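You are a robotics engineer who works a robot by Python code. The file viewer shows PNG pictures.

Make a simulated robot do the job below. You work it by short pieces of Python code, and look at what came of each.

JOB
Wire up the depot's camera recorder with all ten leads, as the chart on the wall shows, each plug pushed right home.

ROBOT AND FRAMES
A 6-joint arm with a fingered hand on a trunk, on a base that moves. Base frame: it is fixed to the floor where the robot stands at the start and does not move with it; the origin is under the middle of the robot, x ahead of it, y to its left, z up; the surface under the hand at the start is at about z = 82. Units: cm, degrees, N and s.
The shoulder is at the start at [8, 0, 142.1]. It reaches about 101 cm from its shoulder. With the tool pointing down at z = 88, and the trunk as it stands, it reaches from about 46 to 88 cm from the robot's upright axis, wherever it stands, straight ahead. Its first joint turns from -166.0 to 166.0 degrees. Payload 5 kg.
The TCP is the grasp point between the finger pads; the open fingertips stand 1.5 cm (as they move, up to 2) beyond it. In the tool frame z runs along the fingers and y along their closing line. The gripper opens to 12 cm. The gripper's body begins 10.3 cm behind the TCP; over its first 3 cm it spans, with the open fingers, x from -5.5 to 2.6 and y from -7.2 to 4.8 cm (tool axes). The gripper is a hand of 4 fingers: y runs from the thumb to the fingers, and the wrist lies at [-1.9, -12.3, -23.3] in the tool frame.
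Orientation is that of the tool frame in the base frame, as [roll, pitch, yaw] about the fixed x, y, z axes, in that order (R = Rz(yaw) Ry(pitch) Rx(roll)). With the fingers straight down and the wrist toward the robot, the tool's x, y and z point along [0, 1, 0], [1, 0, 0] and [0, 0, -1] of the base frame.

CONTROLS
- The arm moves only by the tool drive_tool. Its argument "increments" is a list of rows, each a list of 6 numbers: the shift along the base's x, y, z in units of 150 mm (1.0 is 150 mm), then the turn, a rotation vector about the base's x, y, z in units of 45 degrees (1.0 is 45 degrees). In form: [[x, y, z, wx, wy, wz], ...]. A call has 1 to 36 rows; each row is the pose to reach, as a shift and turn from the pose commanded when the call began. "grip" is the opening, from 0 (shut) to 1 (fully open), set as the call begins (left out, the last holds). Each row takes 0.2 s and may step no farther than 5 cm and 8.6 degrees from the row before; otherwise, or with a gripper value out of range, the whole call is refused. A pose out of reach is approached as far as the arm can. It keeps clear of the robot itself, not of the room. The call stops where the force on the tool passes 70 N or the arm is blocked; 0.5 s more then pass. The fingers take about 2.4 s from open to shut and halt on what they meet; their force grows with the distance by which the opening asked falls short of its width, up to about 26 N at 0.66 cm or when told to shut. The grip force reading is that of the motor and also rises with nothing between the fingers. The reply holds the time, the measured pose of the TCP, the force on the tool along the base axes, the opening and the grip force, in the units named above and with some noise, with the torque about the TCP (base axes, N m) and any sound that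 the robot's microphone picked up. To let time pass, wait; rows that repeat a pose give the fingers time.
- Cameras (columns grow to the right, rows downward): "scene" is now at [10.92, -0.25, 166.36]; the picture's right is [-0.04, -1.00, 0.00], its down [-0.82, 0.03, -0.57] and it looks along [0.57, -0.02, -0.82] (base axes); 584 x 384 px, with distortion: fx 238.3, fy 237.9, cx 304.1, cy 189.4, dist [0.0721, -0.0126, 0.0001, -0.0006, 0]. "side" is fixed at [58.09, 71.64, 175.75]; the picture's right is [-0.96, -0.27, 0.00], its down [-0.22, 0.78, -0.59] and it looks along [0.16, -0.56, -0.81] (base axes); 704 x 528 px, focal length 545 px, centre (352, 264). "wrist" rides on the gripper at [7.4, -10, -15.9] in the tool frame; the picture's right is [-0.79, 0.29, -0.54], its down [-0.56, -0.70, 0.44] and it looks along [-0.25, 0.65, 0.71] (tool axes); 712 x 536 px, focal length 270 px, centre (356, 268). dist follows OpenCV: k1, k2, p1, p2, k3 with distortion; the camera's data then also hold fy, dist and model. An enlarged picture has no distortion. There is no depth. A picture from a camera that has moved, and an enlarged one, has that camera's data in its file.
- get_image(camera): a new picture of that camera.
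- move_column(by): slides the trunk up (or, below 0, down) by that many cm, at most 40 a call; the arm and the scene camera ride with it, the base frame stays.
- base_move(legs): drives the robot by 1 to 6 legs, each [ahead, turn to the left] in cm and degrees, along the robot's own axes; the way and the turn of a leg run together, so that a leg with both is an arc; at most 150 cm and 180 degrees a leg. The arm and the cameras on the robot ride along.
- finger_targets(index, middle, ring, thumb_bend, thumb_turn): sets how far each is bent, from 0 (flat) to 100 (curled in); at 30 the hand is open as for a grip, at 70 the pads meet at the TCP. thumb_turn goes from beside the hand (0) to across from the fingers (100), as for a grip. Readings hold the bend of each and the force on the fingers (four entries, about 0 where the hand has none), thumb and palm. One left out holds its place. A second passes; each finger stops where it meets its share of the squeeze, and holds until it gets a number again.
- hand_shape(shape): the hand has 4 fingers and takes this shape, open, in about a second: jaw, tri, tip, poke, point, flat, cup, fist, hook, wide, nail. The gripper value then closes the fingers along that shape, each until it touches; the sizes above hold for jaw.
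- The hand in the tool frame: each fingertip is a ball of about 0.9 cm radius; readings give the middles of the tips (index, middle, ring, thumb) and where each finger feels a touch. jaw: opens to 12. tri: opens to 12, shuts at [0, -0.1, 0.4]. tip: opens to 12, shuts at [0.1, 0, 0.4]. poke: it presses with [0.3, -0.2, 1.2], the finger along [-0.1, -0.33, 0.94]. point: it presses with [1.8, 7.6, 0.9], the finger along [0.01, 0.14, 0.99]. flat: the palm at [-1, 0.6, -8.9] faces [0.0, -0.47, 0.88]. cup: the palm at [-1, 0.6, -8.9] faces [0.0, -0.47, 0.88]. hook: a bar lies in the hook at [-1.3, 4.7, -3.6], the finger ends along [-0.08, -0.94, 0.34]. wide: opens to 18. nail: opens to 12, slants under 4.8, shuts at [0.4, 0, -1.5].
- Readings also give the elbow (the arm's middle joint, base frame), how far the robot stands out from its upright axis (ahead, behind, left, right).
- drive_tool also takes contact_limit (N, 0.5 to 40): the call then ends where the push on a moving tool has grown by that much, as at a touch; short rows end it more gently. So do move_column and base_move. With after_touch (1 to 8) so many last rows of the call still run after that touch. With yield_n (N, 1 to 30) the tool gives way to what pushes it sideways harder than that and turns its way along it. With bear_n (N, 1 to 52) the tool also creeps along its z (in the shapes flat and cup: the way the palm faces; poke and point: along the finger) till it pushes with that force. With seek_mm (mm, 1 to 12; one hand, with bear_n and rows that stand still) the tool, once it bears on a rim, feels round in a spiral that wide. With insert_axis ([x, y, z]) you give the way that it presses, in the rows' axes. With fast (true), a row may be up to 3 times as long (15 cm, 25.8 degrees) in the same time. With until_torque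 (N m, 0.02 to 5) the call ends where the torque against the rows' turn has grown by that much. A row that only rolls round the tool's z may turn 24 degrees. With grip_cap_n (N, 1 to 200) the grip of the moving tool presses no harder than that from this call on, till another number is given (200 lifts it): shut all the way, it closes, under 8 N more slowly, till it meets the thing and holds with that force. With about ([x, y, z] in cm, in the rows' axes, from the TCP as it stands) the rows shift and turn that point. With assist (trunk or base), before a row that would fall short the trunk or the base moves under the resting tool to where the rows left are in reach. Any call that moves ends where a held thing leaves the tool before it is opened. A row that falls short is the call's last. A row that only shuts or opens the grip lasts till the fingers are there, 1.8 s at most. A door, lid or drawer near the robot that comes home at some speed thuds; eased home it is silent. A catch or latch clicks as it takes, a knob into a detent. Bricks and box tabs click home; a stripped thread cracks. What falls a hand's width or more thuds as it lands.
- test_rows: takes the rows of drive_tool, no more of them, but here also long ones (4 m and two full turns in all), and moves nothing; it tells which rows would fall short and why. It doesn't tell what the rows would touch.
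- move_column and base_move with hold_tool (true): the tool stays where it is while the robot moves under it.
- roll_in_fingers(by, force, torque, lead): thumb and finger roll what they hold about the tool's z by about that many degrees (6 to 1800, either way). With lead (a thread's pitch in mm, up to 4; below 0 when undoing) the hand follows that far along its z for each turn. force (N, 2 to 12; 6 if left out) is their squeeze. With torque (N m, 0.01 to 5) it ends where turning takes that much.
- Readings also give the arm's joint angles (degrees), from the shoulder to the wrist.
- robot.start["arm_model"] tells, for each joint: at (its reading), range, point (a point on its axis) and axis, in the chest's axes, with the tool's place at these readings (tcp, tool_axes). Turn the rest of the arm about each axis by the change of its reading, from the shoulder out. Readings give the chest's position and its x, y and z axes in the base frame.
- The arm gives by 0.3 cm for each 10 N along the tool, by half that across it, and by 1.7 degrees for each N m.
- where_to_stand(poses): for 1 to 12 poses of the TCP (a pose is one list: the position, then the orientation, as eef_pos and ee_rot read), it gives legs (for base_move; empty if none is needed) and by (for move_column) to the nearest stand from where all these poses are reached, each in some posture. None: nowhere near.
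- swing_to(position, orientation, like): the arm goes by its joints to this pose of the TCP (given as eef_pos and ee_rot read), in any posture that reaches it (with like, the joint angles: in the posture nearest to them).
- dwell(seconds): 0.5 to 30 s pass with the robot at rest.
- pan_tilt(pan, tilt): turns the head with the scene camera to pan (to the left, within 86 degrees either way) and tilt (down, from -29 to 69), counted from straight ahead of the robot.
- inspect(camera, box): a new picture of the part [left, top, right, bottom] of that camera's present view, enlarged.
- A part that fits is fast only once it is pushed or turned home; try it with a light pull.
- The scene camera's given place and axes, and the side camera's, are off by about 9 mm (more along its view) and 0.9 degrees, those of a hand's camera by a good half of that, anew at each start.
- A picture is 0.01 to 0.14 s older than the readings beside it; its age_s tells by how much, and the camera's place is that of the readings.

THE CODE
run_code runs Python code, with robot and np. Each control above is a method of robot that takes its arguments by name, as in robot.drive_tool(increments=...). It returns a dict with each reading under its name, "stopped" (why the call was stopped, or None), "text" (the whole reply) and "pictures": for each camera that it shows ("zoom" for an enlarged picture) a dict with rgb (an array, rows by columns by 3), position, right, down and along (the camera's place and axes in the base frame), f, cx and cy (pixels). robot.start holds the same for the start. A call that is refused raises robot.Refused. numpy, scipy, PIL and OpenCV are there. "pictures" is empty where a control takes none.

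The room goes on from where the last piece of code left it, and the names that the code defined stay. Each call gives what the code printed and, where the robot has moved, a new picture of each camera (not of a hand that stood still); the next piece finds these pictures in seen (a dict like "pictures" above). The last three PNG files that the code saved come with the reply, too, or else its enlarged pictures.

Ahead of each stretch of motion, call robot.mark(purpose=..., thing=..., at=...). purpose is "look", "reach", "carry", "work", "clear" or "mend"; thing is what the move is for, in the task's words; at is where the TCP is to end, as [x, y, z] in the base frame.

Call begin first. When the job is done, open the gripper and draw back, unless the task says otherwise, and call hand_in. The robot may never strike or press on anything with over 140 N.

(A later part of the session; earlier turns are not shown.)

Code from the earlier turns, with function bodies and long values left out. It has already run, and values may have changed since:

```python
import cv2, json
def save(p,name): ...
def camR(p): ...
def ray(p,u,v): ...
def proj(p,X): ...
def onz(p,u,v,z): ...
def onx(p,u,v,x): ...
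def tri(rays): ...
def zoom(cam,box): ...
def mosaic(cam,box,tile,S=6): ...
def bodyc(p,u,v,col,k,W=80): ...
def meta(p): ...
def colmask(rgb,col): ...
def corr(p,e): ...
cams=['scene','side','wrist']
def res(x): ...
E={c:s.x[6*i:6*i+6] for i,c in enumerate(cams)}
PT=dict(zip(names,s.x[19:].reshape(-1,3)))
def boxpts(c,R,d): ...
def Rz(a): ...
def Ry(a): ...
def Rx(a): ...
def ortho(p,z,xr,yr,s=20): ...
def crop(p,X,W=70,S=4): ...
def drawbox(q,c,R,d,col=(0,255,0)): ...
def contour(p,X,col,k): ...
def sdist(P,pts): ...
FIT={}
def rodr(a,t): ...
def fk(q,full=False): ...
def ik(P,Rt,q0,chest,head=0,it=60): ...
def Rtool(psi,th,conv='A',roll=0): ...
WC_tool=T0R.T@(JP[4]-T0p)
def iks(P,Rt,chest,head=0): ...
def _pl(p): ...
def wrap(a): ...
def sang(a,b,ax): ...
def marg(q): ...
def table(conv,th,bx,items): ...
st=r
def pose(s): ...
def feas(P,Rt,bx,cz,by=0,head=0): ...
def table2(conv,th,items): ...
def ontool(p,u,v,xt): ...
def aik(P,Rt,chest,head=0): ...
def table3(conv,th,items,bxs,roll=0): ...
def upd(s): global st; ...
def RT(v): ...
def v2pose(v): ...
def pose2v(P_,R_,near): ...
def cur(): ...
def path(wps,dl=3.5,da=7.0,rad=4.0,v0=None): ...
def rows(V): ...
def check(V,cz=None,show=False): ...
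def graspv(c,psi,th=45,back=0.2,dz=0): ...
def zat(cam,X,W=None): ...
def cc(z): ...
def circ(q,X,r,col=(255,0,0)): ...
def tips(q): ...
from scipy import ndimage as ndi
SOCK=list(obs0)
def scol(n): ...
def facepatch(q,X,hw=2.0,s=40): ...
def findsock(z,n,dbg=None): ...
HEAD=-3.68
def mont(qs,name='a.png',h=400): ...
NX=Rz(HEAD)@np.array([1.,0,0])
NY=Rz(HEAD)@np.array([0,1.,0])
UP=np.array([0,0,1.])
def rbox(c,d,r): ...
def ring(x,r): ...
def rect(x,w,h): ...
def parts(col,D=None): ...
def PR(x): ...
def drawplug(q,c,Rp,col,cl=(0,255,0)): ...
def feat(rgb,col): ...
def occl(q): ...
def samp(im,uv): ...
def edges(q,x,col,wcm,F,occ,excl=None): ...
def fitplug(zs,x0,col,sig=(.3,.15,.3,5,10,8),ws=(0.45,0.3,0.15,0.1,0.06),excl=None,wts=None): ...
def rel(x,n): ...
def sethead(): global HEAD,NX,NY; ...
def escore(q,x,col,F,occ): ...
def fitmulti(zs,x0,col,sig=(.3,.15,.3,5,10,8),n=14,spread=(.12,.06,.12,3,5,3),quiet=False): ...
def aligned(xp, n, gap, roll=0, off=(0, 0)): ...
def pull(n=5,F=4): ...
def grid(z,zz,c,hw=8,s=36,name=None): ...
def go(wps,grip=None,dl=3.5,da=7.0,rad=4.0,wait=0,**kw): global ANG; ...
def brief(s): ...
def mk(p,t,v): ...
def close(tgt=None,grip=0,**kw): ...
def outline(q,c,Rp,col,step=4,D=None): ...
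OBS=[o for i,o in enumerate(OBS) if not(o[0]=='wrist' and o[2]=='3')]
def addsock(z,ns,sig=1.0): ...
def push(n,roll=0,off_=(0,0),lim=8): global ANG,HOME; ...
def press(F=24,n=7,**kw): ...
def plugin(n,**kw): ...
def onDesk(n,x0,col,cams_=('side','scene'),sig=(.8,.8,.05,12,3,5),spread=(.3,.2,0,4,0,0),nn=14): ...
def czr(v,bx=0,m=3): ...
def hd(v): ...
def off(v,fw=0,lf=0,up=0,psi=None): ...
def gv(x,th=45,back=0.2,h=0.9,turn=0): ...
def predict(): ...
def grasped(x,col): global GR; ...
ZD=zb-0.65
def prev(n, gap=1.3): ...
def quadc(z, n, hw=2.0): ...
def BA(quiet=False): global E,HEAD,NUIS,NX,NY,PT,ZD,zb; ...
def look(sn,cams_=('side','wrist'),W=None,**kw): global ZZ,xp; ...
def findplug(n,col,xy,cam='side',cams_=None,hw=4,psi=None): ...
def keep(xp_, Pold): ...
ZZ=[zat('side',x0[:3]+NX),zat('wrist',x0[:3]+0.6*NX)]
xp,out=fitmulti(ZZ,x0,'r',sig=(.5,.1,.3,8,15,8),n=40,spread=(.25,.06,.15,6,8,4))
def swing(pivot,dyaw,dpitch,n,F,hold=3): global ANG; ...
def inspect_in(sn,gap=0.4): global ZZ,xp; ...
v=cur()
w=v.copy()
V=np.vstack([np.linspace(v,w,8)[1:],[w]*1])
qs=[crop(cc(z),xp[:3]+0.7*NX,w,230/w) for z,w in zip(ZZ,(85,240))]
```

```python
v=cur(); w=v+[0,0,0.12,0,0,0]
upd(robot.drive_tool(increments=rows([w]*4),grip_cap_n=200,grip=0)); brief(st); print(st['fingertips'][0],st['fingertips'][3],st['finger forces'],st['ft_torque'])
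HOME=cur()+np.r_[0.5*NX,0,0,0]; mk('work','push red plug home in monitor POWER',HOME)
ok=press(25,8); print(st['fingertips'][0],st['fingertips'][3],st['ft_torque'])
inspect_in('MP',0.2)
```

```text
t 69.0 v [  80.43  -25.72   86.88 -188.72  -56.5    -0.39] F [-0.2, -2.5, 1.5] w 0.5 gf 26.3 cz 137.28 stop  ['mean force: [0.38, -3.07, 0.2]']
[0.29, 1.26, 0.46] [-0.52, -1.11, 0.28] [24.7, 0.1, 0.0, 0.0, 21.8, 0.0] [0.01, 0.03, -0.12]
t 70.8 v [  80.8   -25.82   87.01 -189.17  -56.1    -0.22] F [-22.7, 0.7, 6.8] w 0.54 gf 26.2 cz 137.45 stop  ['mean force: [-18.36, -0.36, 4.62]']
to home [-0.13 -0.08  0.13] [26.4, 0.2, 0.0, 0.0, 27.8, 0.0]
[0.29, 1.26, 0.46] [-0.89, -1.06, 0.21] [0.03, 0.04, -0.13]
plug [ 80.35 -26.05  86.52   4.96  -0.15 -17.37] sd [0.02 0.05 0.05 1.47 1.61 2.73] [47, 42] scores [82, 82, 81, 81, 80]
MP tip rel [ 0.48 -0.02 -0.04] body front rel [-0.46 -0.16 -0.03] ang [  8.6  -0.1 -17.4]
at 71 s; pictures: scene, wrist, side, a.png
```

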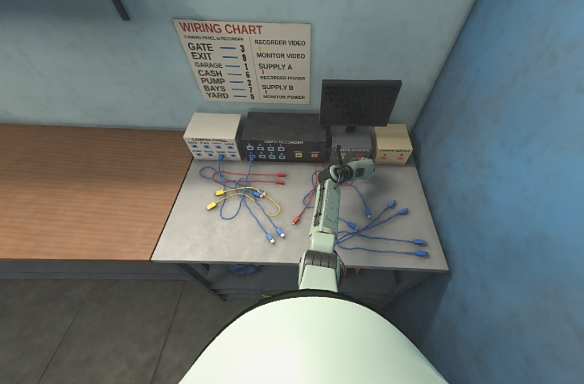

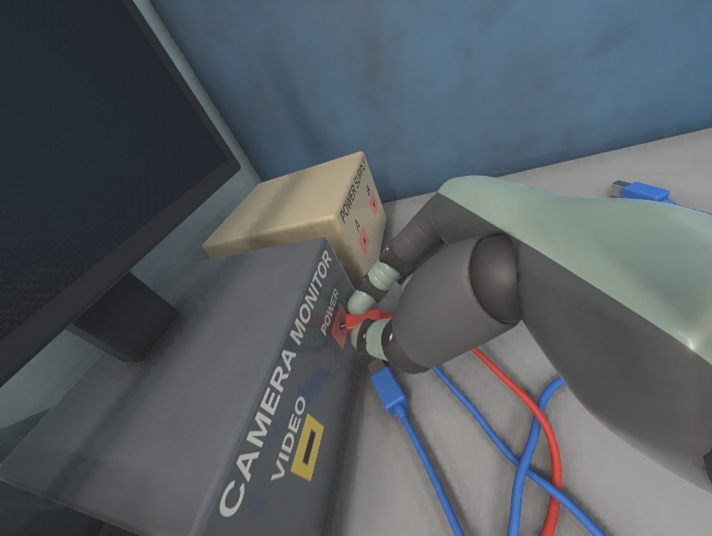

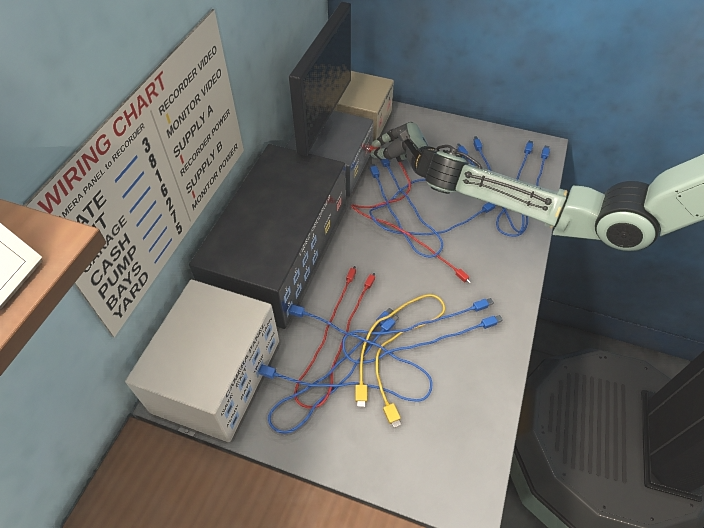

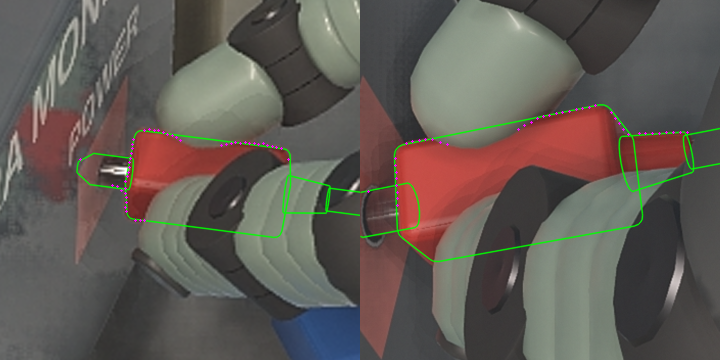

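```python
v=cur(); w=v+np.r_[0.22*NY,-15,0,0]
V=np.vstack([np.linspace(v,w,5)[1:],[w]*3]); assert check(V)
upd(robot.drive_tool(increments=rows(V),bear_n=26,insert_axis=list(NX))); ANG=V[-1][3:]; brief(st); print(st['fingertips'][0],st['fingertips'][3],st['finger forces'],st['ft_torque'])
inspect_in('MP',0.2)
```

```text
rows 7 margin 22.1 elbow z 103 max dq 5.0 end [  6.  34.  50. -63. -61. 150.]
t 72.5 v [  81.41  -25.46   87.25 -203.88  -55.9     0.06] F [-23.6, 2.6, 7.3] w 0.58 gf 26.5 cz 137.41 stop  ['mean force: [-21.81, 1.77, 7.09]', 'heard: snap']
[0.29, 1.26, 0.46] [-0.86, -0.78, 0.01] [28.3, 0.0, 0.1, 0.0, 26.8, 0.0] [-0.05, 0.09, -0.16]
plug [ 81.07 -25.24  87.09  -2.13   0.16 -28.37] sd [0.04 0.11 0.11 2.08 2.26 2.23] [35, 44] scores [50, 49, 42, 42, 41]
MP tip rel [1.16 0.54 0.54] body front rel [0.21 0.52 0.54] ang [  1.5   0.2 -28.4]
at 73 s; pictures: scene, wrist, side, a.png
```

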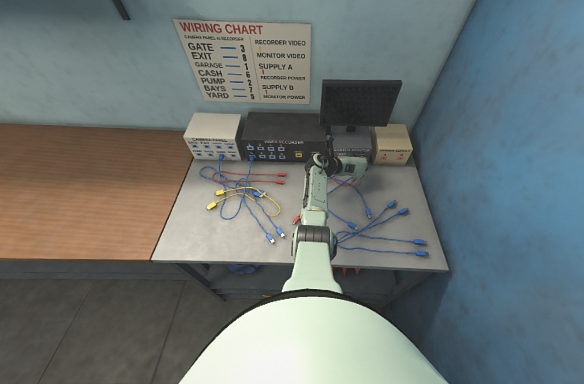

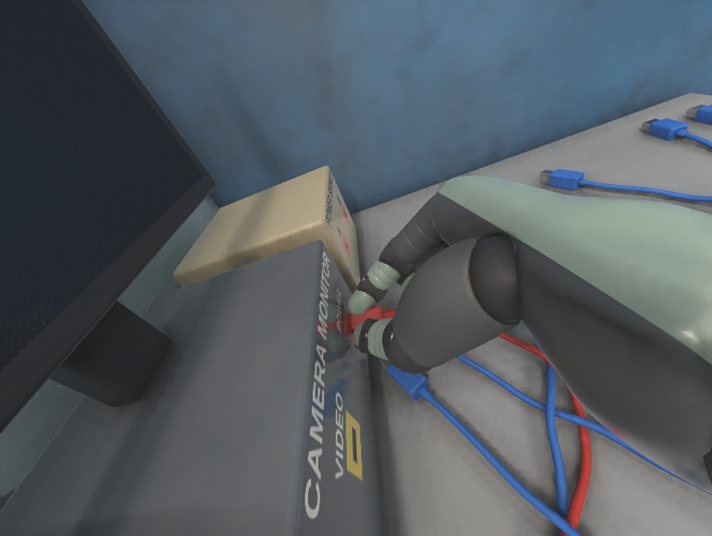

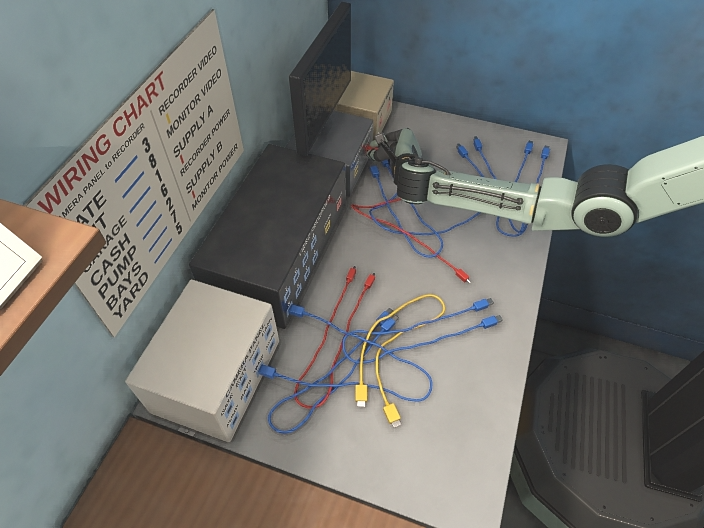

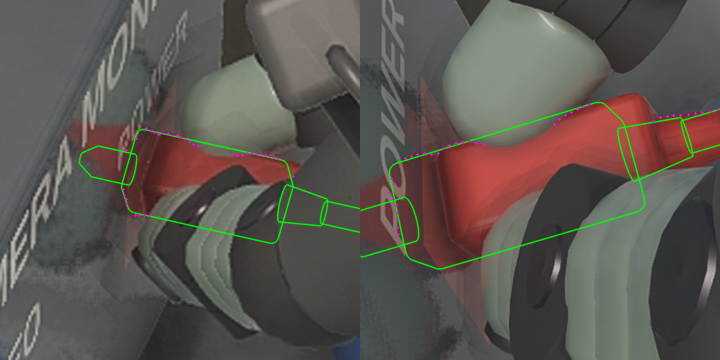

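```python
robot.mark(purpose='work',thing='light pull on plug in monitor POWER',at=st['eef_pos']); pull(5,3)
x=FIT['R2a']
def bestq(v,bx=0):
    best=(-99,None,None)
    for cz in range(106,157):
        for q in aik(*v2pose(v),np.array([bx,0,cz])):
            m=min(marg(q),q[2]-8)
            if m>best[0]: best=(round(m,1),cz,q.round())
    return best
for th in (20,30,40):
    for ro in (0,-20,20):
        print(th,ro,bestq(np.r_[x[:2],83.2,x[3]-360,th,ro]))
for ro in (-20,-30,-45,-60):
    v=np.r_[PT['B']-1.4*NX,HEAD,45,ro]; P_,R_=v2pose(v); print(ro,czr(v),P_+R_@WC_tool,P_+R_@[7.4,-10,-15.9])
save(zoom('side',[335,135,535,305]),'a.png')
```

```text
t 73.7 v [  81.12  -25.32   86.94 -203.22  -56.4    -0.06] F [5.7, -3.7, 0.4] w 0.5 gf 26.4 cz 137.36 stop  ['mean force: [-3.35, -1.87, 4.22]']
pull adv [-0.29  0.12 -0.31]
20 0 (np.float64(9.6), 152, array([  -9.,   40.,   27.,  -15., -105.,  128.]))
20 -20 (np.float64(15.0), 156, array([  -2.,   26.,   50.,   -5., -100.,  118.]))
20 20 (np.float64(-8.0), 140, array([-14.,  51.,  17., 156., 123., -47.]))
30 0 (np.float64(1.6), 147, array([  -6.,   45.,   24.,  -12., -113.,  121.]))
30 -20 (np.float64(19.4), 156, array([ -0.,  37.,  28.,  -2., -96., 111.]))
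30 20 (np.float64(-20.1), 134, array([ -11.,   52.,   23.,  -23., -135.,  123.]))
40 0 (np.float64(-6.9), 141, array([  -4.,   50.,   21.,  -10., -122.,  114.]))
40 -20 (np.float64(8.5), 150, array([   1.,   42.,   26.,   -1., -106.,  104.]))
40 20 (np.float64(-28.5), 128, array([  -8.,   56.,   22.,  -21., -144.,  117.]))
-20 (106, 123) [ 64.05  -47.518 107.859] [ 62.559 -49.324  95.951]
-30 (106, 132) [ 64.289 -43.742 108.459] [ 62.669 -47.583  97.061]
-45 (110, 139) [ 64.651 -38.027 108.109] [ 62.853 -44.679  98.118]
-60 (116, 142) [ 64.996 -32.598 106.29 ] [ 63.049 -41.6    98.386]
at 74 s; pictures: scene, wrist, side, a.png
```

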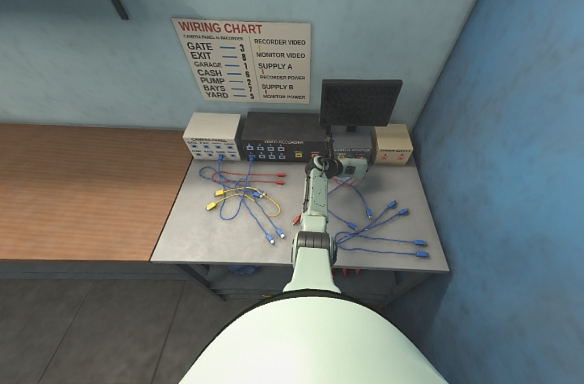

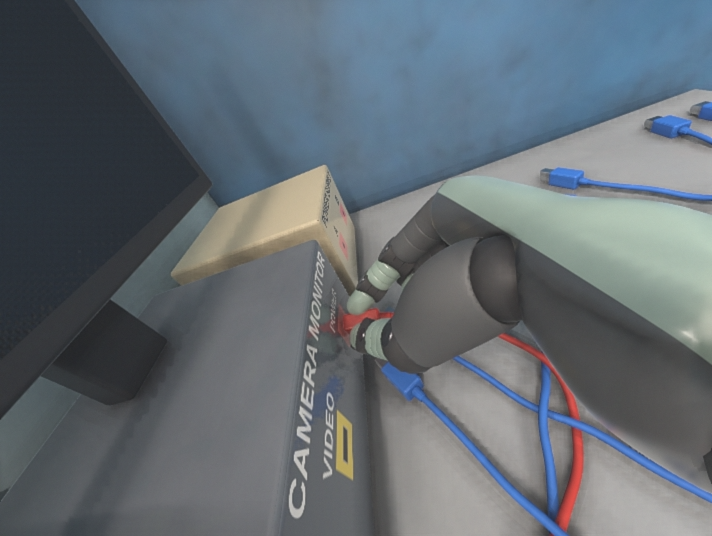

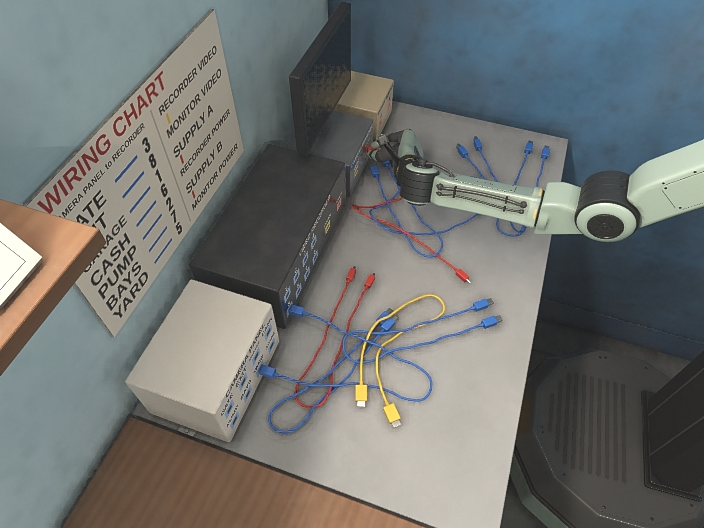

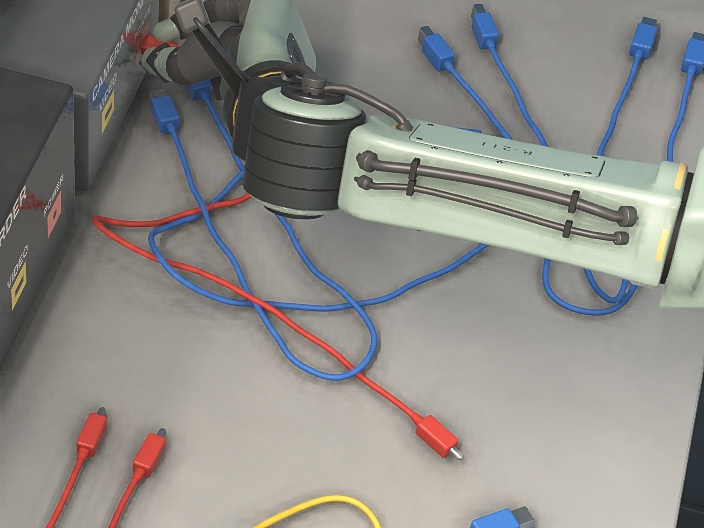

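```python
x,out=findplug('R2a','r',(54,2.5))
g=gv(x,-36,back=0.45,h=0.95); print(g,[czr(g+[0,0,dz,0,0,0]) for dz in (0,2,5)],[czr(np.r_[PT['B']-1.4*NX,HEAD-180+dy,-th,0]) for th in (30,36) for dy in (0,-24)])
v=cur(); c1=off(v,-3,0,2.5,HEAD)+[0,0,0,3,3,0]
wp=[c1,np.r_[68,-16,94,-150,-42,0],np.r_[57,-2,88,-60,-36,0],off(g,0,0,2.2)]
mk('reach','red lead plug for supply B',wp[-1]); go(wp,grip=0.19,wait=2)
x1,o1=fitmulti([zat('side',PT['MP']-2*NX),zat('scene',PT['MP']-2*NX)],np.r_[PT['MP']-1.4*NX,HEAD,0,-10],'r',sig=(.5,.03,.03,2,2,25),spread=(.15,0,0,0,0,15)); rel(x1,'MP')
x,out=onDesk('R2a',x*[1,1,1,1,0,0],'r',('wrist',),sig=(.3,.3,.03,5,2,3),spread=(.1,.1,0,2,0,0)); mont(o1+out,h=330)
```

```text
plug [ 54.27   2.12  82.82 142.86   3.72  -7.72] sd [0.01 0.03 0.04 1.11 1.68 3.67] [108] scores [106, 106, 104, 104, 104]
[ 54.633   1.851  83.165 -37.142 -36.      0.   ] [(134, 152), (136, 154), (139, 156)] [(115, 141), (107, 132), (119, 143), (113, 135)]
rows 29 margin 4.4 elbow z 97 max dq 12.0 end [  19.   24.   75.   50. -111.  -45.]
t 81.3 v [ 54.44   1.81  85.2  -37.5  -35.7    0.  ] F [-0.2, 0.6, -0.2] w 2.44 gf 0.0 cz 137.36 stop  []
plug [ 80.77 -25.64  86.57  -5.22   1.11 -16.89] sd [0.01 0.02 0.02 0.73 0.85 1.66] [112, 44] scores [144, 144, 144, 144, 144]
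MP tip rel [ 0.89 -0.01  0.06] body front rel [-0.06  0.02  0.05] ang [ -1.6   1.1 -16.9]
plug [ 54.51   1.93  82.82 147.71  -0.76  -0.15] sd [0.04 0.05 0.03 2.27 2.07 2.94] [28] scores [28, 21, 21, 20, 20]
at 81 s; pictures: scene, wrist, side, a.png
```

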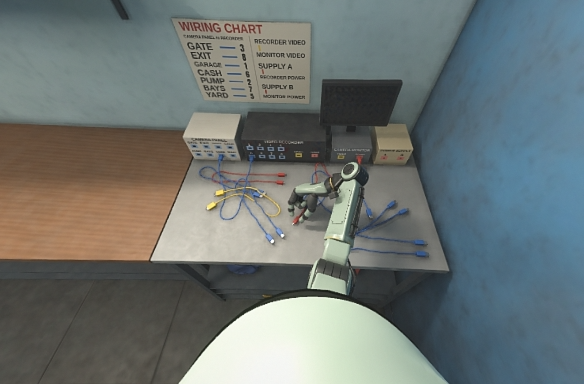

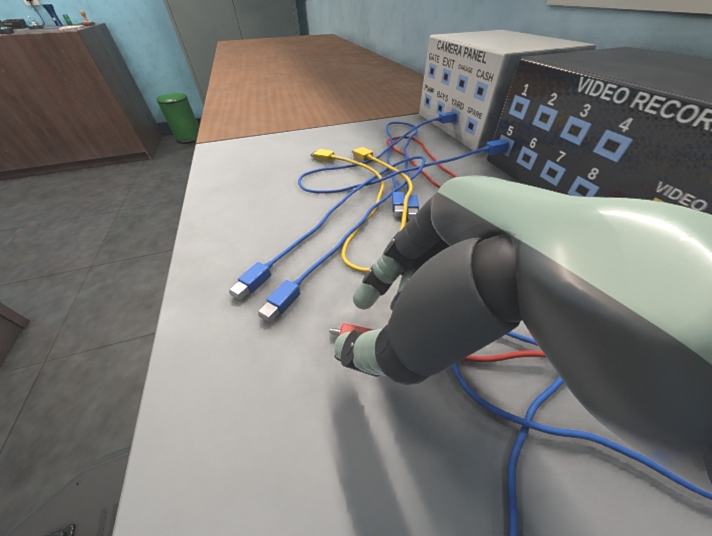

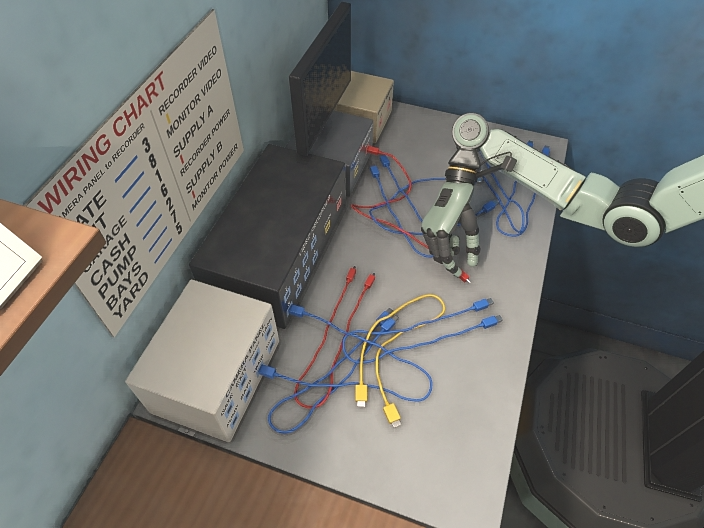

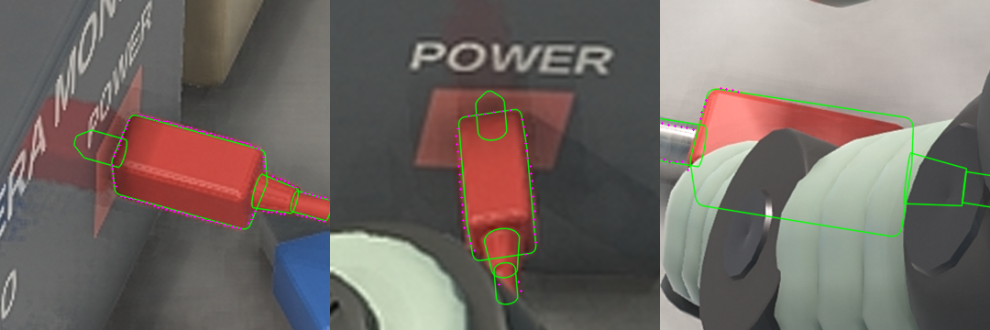

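```python
addsock(zat('wrist',(PT['2']+PT['7'])/2,170),list('12346'),1.5); addsock(zat('wrist',(PT['EXIT']+PT['SPARE'])/2,120),SOCK[:8],1.5); BA(True)
x,out=onDesk('R2a',np.r_[54.4,2.0,ZD+0.6,145,0,0],'r',('side','scene','wrist'),sig=(.4,.4,.3,6,2,3),spread=(.15,.1,.1,3,0,0),nn=20); mont(out,h=260)
g=gv(x,-36,back=0.45,h=0.9); mk('reach','red lead plug for supply B',g)
go([g],dl=1.0,contact_limit=3); print(g,st['finger forces'],st.get('touch'))
```

```text
wrist [('1', np.float64(-0.01), np.float64(-0.08)), ('2', np.float64(0.01), np.float64(-0.09)), ('3', np.float64(-0.0), np.float64(-0.09))]
wrist [('GATE', np.float64(0.01), np.float64(-0.11)), ('EXIT', np.float64(-0.03), np.float64(-0.11)), ('GARAGE', np.float64(-0.05), np.float64(-0.11)), ('CASH', np.float64(-0.06), np.float64(-0.11)), ('PUMP', np.float64(0.01), np.float64(-0.11)), ('SPARE', np.float64(-0.06), np.float64(-0.09))]
HEAD -3.61 ZD 82.21 rms 0.47 max socket change 0.01
plug [ 54.29   1.98  82.66 144.53   0.33   1.95] sd [0.01 0.01 0.01 0.37 0.73 2.04] [72, 60, 21] scores [139, 139, 139, 138, 137]
rows 5 margin 4.8 elbow z 102 max dq 2.0 end [  18.   25.   70.   49. -109.  -50.]
t 82.8 v [ 54.49   1.67  83.27 -35.7  -36.     0.  ] F [0.2, -0.6, 2.1] w 2.44 gf 0.0 cz 137.35 stop  []
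[ 54.654   1.72   83.107 -35.469 -36.      0.   ] [0.1, 0.1, 0.0, 0.0, 2.2, 0.0] [None, None, None, [-0.69, -2.41, 1.51]]
at 83 s; pictures: scene, wrist, side, a.png
```

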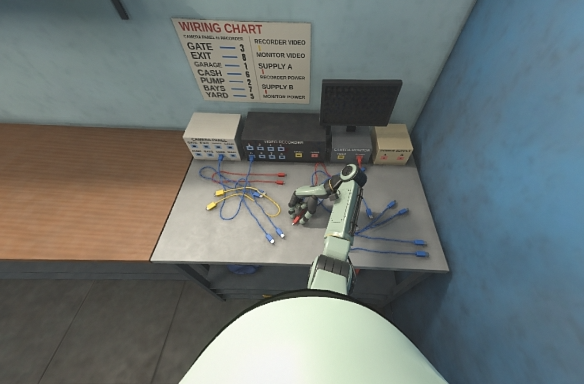

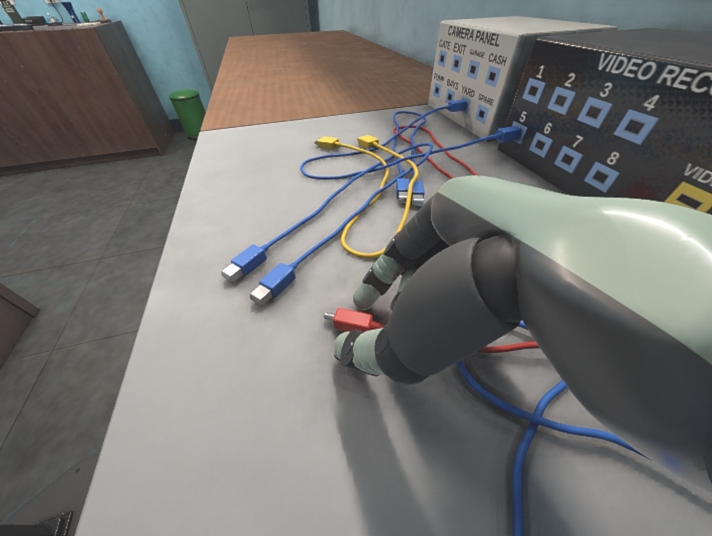

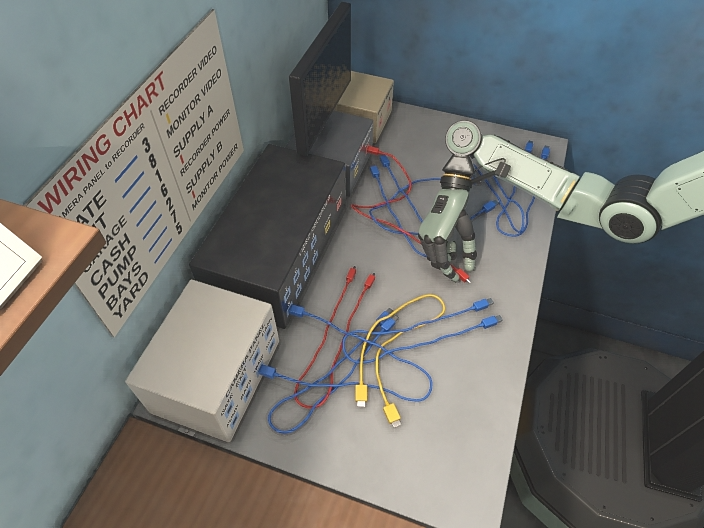

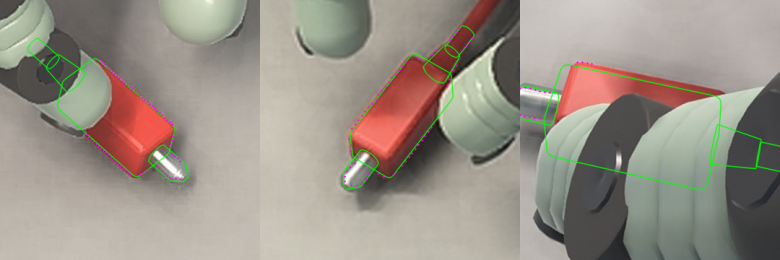

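```python
close(); grasped(np.r_[54.35,1.97,0],'r'); GR['h']=0.4
ZZ=[zat(c,cur()[:3]) for c in cams]
xp,out=fitmulti(ZZ,predict(),'r',sig=(.4,.2,.3,5,6,8),n=20,spread=(.2,.1,.15,3,3,5)); mont(out,h=300)
P_,R_=pose(st); T=np.array(st['fingertips']); mid=P_+R_@(T[0]+T[3])/2; print(PR(xp)[1].T@(xp[:3]-mid),mid,st['touch'])
```

```text
t 84.5 v [ 54.57   1.73  83.1  -35.7  -36.     0.  ] F [0.4, 0.7, 1.5] w 0.95 gf 11.6 cz 137.35 stop  ['mean force: [-0.12, -0.34, 1.79]']
[10.9, 0.0, 0.1, 0.0, 12.0, 0.0] [0.22, 1.23, 0.47] [0.1, -1.46, 0.34]
{'th': np.float64(-35.999999999505945), 'a': array([0.809, 0.   , 0.588]), 'back': 0.3195882606541618, 'h': np.float64(0.29009302127379044), 'col': 'r'} [ 54.191   1.827  82.897 147.99    0.047   0.736]
plug [ 54.24   2.02  82.89 147.56   0.39  -4.92] sd [0.01 0.01 0.01 0.33 0.53 1.81] [42, 72, 51] scores [141, 141, 138, 138, 138]
[ 0.375 -0.154 -0.308] [54.464  1.661 83.186] [[0.06, 0.68, 0.45], None, None, [0.08, -0.66, 0.35]]
at 85 s; pictures: scene, wrist, side, a.png
```

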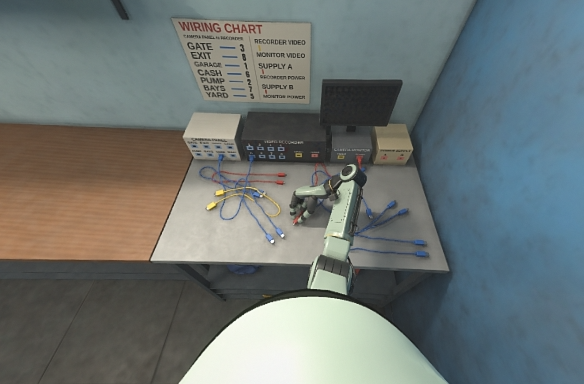

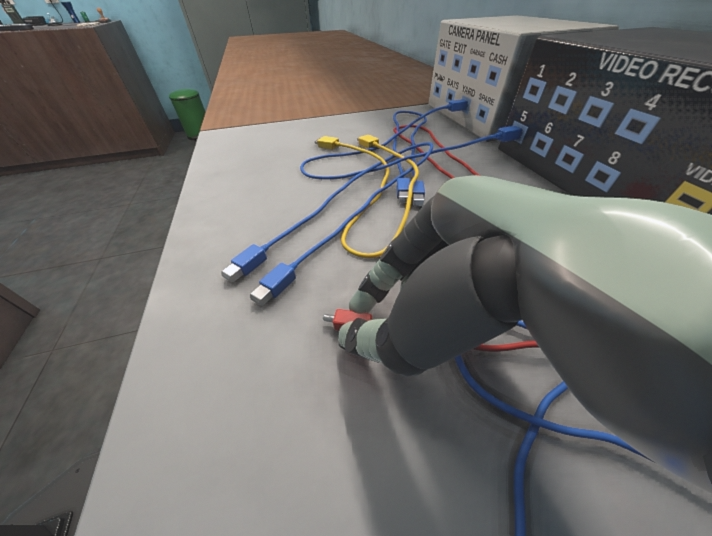

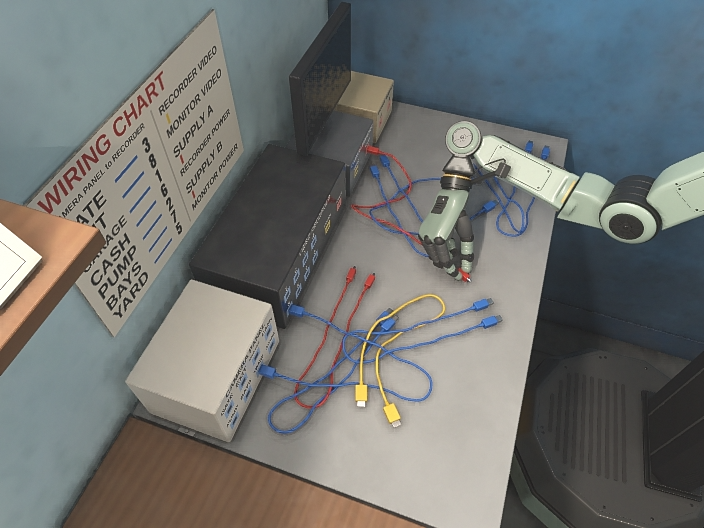

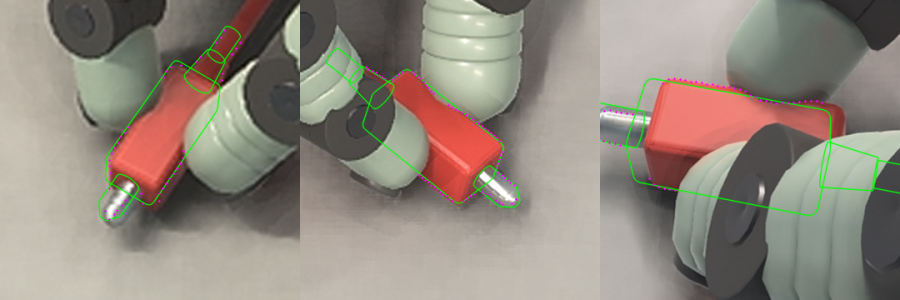

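```python
GR['h']=0.3; GR['back']=0.15
pre=prev('B',1.6); print(pre); hi=pre+[0,0,6.5,0,0,0]
wp=[np.r_[54.8,0.5,86.5,-45,-36,0],np.r_[57,-12,96,-105,-36,0],np.r_[68,-36,95.5,-170,-36,0],hi]
mk('carry','red lead plug to supply B',pre); go(wp,dl=2.8)
upd(robot.move_column(by=-6.5)); brief(st)
for n_ in ('A','B'):
    z=zat('wrist',PT[n_]); 
    try:
        p,k=quadc(z,n_); print(n_,p,proj(cc(z),PT[n_])[0])
    except Exception as e: print(e)
look('B',n=20)
```

```text
[  76.981  -43.118   86.742 -187.304  -35.953    0.003]
rows 26 margin 6.1 elbow z 98 max dq 8.0 end [ 28.  38.  64. -28. -60.  87.]
t 90.2 v [  76.99  -43.22   93.5  -186.76  -36.2     0.08] F [-0.5, 0.4, -0.1] w 0.84 gf 11.4 cz 137.35 stop  []
t 91.7 v [  76.96  -43.25   87.09 -186.76  -36.2     0.08] F [-0.2, 0.0, 0.7] w 0.77 gf 11.6 cz 130.98 stop  []
A [370.864 261.72 ] [356.698 267.129]
B [368.574 259.59 ] [356.681 266.082]
plug [ 77.39 -43.23  86.55  -3.65  13.8    5.49] sd [0.02 0.03 0.03 1.04 1.07 5.82] [45, 65] scores [104, 104, 104, 104, 103]
B tip rel [-1.46 -0.2   0.58] body front rel [-2.38 -0.2   0.35] ang [-0.  13.8  5.5]
vs predicted [ 0.18 -0.02 -0.37] [ 0.5 13.5  3.6]
at 92 s; pictures: scene, wrist, side, a.png
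```

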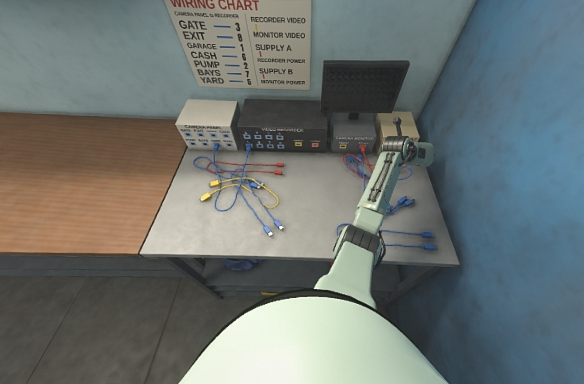

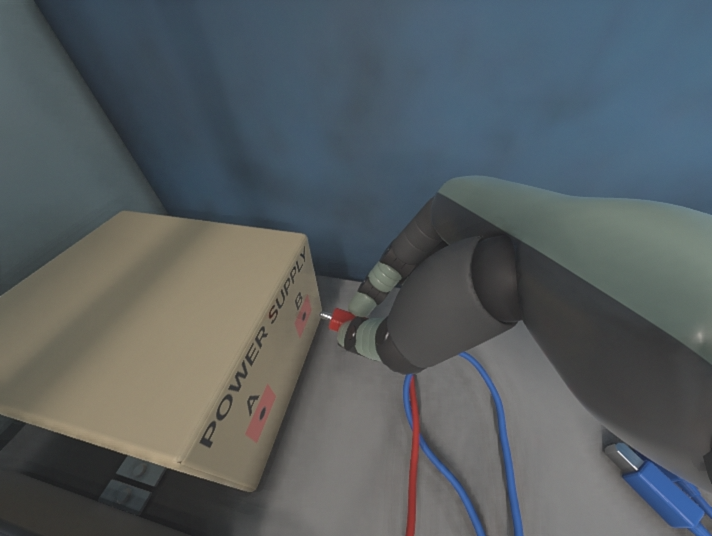

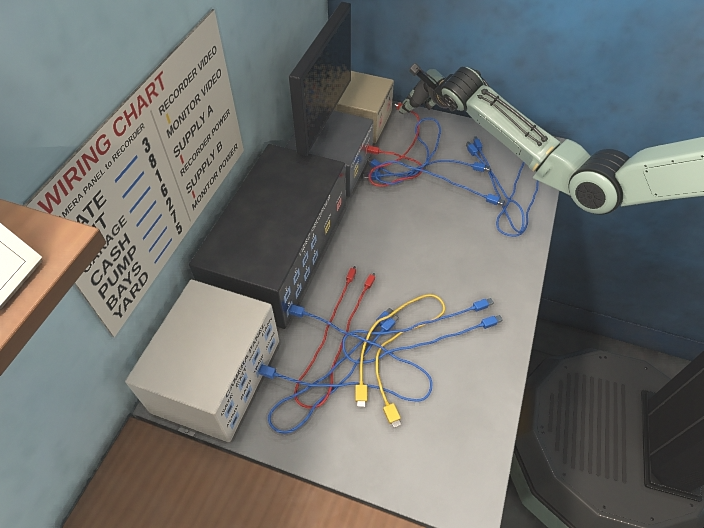

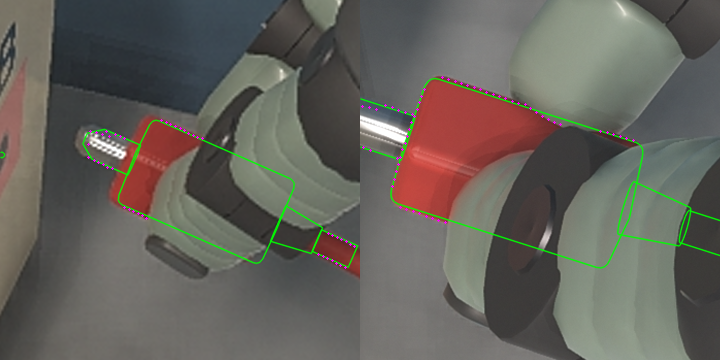

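```python
def cc(z):
    e=E[z['cam']].copy()
    for c,p,n in NUIS:
        if c==z['cam'] and np.linalg.norm(p-z['position'])<0.15: e=e+n
    q=corr(z,e); q['rgb']=z['rgb'].copy(); return q
def holec(z,n):
    q=cc(z); im,G,ins=facepatch(q,PT[n],1.2); g_=cv2.GaussianBlur(im[...,0].astype(np.float32),(0,0),1); m=g_<(np.percentile(g_,3)+np.percentile(g_,60))/2
    l,k=ndi.label(m); cs=np.array(ndi.center_of_mass(m,l,range(1,k+1))); ar=ndi.sum(m,l,range(1,k+1)); i=np.argmin(np.linalg.norm(cs-48,axis=1)+1e3*(ar<100))
    X=G[l==i+1].mean(0); return proj(q,X)[0],(X-PT[n]).round(2),ar[i]/1600
for n_ in ('A','B'):
    z=zat('wrist',PT[n_]); r_=findsock(z,n_); print(n_,r_,holec(z,n_),quadc(z,n_)[0]); OBS.append(('wrist',meta(z),n_,*r_[0],2.0))
z=zat('side',PT['A']); addsock(z,['MV','MP','A','B'])
BA(True); print(NUIS[-1],PT['B'])
look('B',n=20); print(st['fingertips'])
```

```text
A (array([372.17 , 260.579]), np.float64(2.77278084025425), np.float64(2.2481309209732565), np.float64(1.0008302870322139), array([-0.009, -0.15 , -0.312])) (array([374.858, 261.687]), array([-0.01, -0.16, -0.39]), np.float64(0.40125)) [371.506 260.97 ]
B (array([368.736, 260.11 ]), np.float64(2.7756491256074485), np.float64(2.2275289049940783), np.float64(0.9997430537168837), array([-0.019, -0.298, -0.302])) (array([371.31 , 260.609]), array([-0.02, -0.35, -0.39]), np.float64(0.39)) [369.145 259.182]
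side [('A', np.float64(0.08), np.float64(0.11)), ('B', np.float64(0.1), np.float64(0.12))]
HEAD -3.66 ZD 82.21 rms 0.48 max socket change 0.06
('wrist', array([ 74.42, -32.76, 104.5 ]), array([-0.061,  0.023,  0.001, -0.022, -0.034,  0.012])) [ 81.07  -43.304  86.55 ]
plug [ 77.42 -43.07  86.73  -3.89  13.41   2.87] sd [0.01 0.03 0.03 0.91 0.99 3.25] [68, 68] scores [129, 129, 129, 129, 129]
B tip rel [-1.37 -0.    0.73] body front rel [-2.29 -0.    0.51] ang [-0.2 13.4  2.9]
vs predicted [ 0.21  0.14 -0.19] [ 0.3 13.1  1. ]
[[0.24, 1.14, 0.46], [-1.11, -0.23, -7.0], [-3.24, -0.48, -7.79], [0.2, -1.28, 0.33]]
at 92 s; pictures: a.png
```

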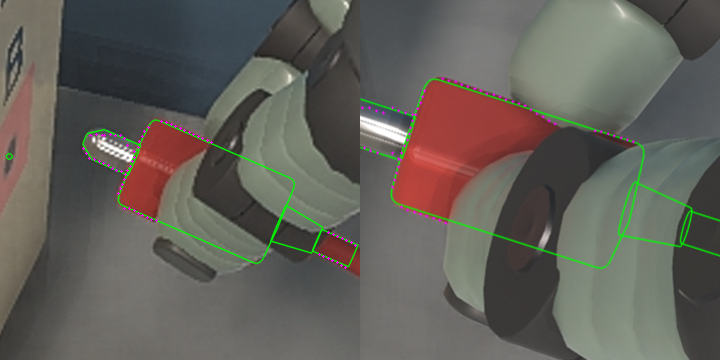

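```python
print(push('B',roll=xp[5],lim=5)); print(st['fingertips'][0],st['fingertips'][3],st['finger forces'],st['ft_torque'])
inspect_in('B',0.5)
```

```text
rows 9 margin 42.8 elbow z 103 max dq 5.0 end [ 26.  51.  45. -32. -65.  84.]
t 94.1 v [  78.77  -43.53   86.82 -186.78  -22.5     0.92] F [-3.6, -1.6, 0.0] w 1.02 gf 26.0 cz 130.98 stop  []
to home [-0.52 -0.16 -0.18]
True
[0.37, 1.1, 0.42] [0.04, -1.17, 0.21] [16.9, 0.1, 0.0, 0.0, 15.7, 0.1] [0.01, 0.02, 0.0]
plug [ 79.05 -43.36  86.51   2.79   3.03   3.05] sd [0.01 0.03 0.03 1.02 1.03 4.59] [64, 54] scores [105, 104, 104, 104, 104]
B tip rel [0.32 0.08 0.09] body front rel [-0.62 -0.03  0.04] ang [6.4 3.  3.1]
at 94 s; pictures: scene, wrist, side, a.png
```

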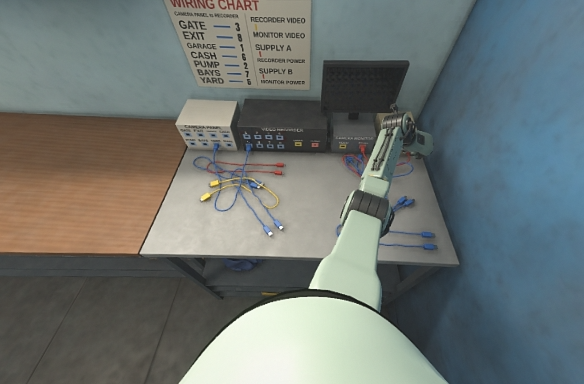

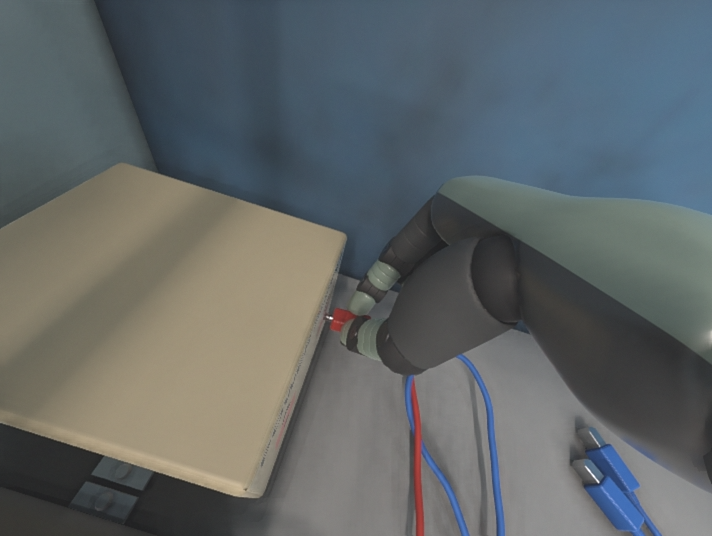

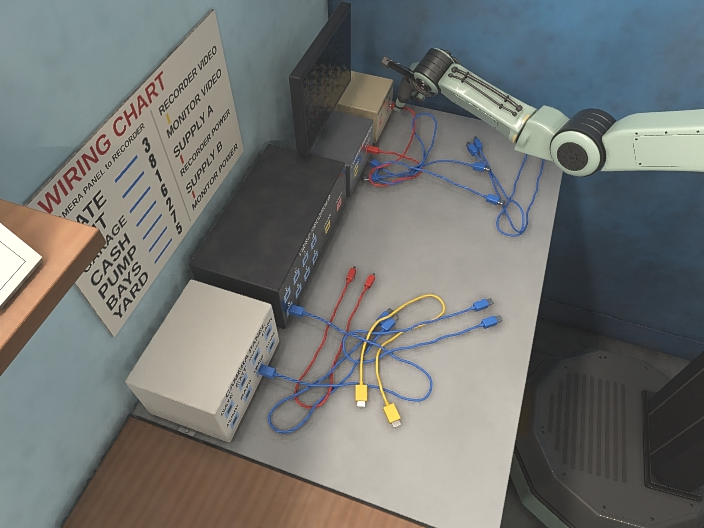

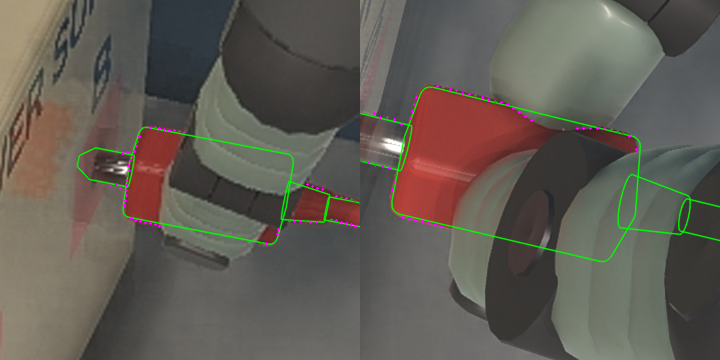

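```python
def bearto(w,n,F,hold=0,**kw):
    global ANG
    V=np.vstack([np.linspace(cur(),w,n+1)[1:]]+[[w]]*hold); assert check(V)
    upd(robot.drive_tool(increments=rows(V),bear_n=F,insert_axis=list(NX),**kw)); ANG=V[-1][3:]; brief(st); print(st['fingertips'][0],st['fingertips'][3],st['finger forces'],st['ft_torque']); return 'heard' in st['text']
v=cur(); bearto(v+np.r_[0.25*NY,-8,0,0],2,7,1)
v=cur(); w=v.copy(); w[4]=-55; w[3]=-197; w[5]=0; w[2]=PT['B'][2]+0.22
bearto(w,7,1.5,1,grip_cap_n=2,grip=0)
inspect_in('B',0.5)
```

```text
rows 3 margin 34.8 elbow z 109 max dq 6.0 end [ 24.  55.  37. -37. -68.  95.]
t 95.3 v [  78.84  -43.28   86.94 -194.75  -22.8     0.83] F [-4.1, -0.6, 1.7] w 0.86 gf 25.8 cz 130.87 stop  []
[0.32, 1.12, 0.45] [0.09, -1.08, 0.19] [22.6, 0.0, 0.1, 0.0, 21.9, 0.0] [0.0, 0.0, -0.04]
rows 8 margin 42.9 elbow z 100 max dq 6.0 end [ 25.  35.  61. -44. -47. 118.]
t 97.5 v [  79.37  -43.17   86.63 -197.19  -54.8    -0.29] F [0.2, -0.1, 0.3] w 1.09 gf 1.5 cz 130.82 stop  []
[0.16, 1.27, 0.57] [0.01, -1.44, 0.35] [1.2, 0.0, 0.1, 0.1, 1.0, 0.0] [-0.02, 0.04, -0.01]
plug [ 79.12 -42.83  86.6  -10.65  -0.66  -3.39] sd [0.02 0.06 0.06 1.54 2.06 3.87] [25, 57] scores [78, 78, 78, 78, 78]
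B tip rel [0.36 0.06 0.03] body front rel [-0.58  0.18  0.04] ang [-7.  -0.7 -3.4]
at 97 s; pictures: scene, wrist, side, a.png
```

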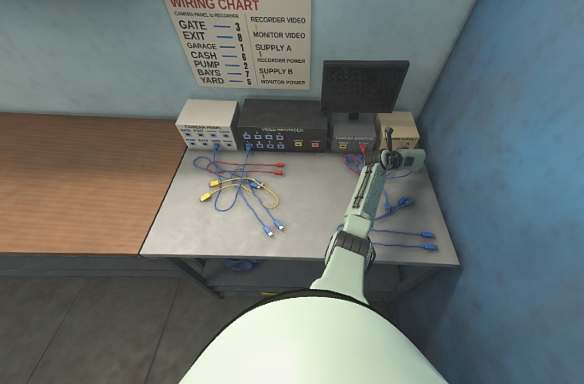

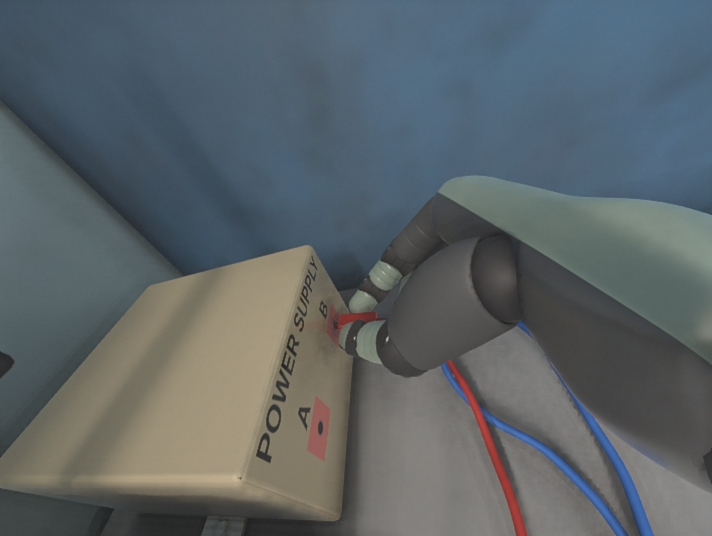

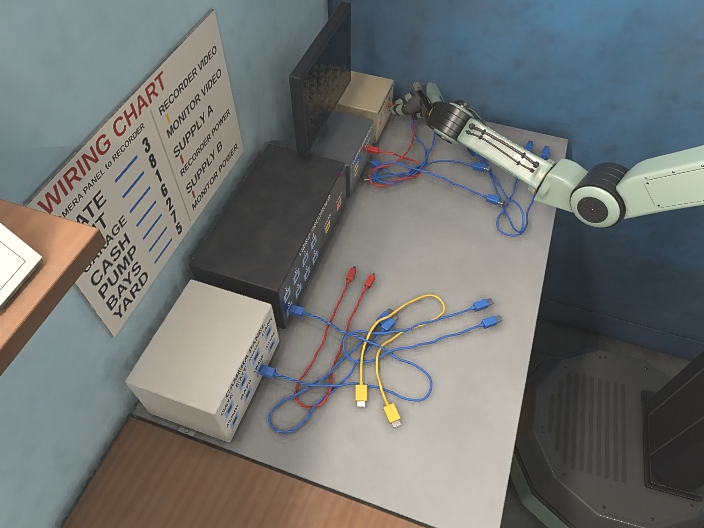

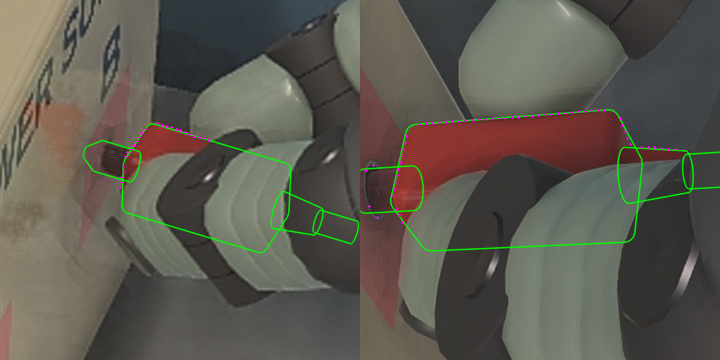

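```python
v=cur(); bearto(v+np.r_[-0.15*NY,0,0,0],1,2,3,grip_cap_n=200,grip=0)
v=cur(); ok=bearto(v+np.r_[0,0,0,-5,0,0],4,26,4)
if ok: robot.mark(purpose='work',thing='light pull on plug in supply B',at=st['eef_pos']); pull(5,3)
inspect_in('B',0.1)
```

```text
rows 4 margin 52.8 elbow z 100 max dq 0.0 end [ 25.  35.  59. -44. -47. 119.]
t 98.8 v [  79.44  -43.35   86.68 -197.09  -54.8    -0.29] F [-2.4, 1.5, 0.4] w 0.89 gf 25.9 cz 130.82 stop  ['mean force: [-1.79, 1.25, 0.39]']
[0.27, 1.06, 0.41] [-0.07, -1.19, 0.34] [20.0, 0.0, 0.0, 0.0, 21.3, 0.1] [-0.01, -0.03, 0.01]
rows 8 margin 45.3 elbow z 100 max dq 2.0 end [ 23.  37.  55. -50. -50. 127.]
t 100.7 v [  80.22  -43.41   87.04 -202.38  -54.6     0.06] F [-22.5, 5.9, 6.3] w 0.76 gf 26.2 cz 130.83 stop  ['mean force: [-21.14, 4.93, 5.06]']
[0.24, 1.21, 0.59] [-0.84, -0.72, 0.02] [24.4, 0.0, 0.0, 0.1, 29.6, 0.0] [0.06, 0.04, -0.01]
plug [ 79.1  -42.61  87.16   1.84  -2.21 -23.19] sd [0.04 0.14 0.14 2.35 2.71 4.69] [22, 43] scores [40, 35, 34, 33, 33]
B tip rel [0.33 0.79 0.52] body front rel [-0.62  0.7   0.56] ang [  5.5  -2.2 -23.2]
at 101 s; pictures: scene, wrist, side, a.png
```

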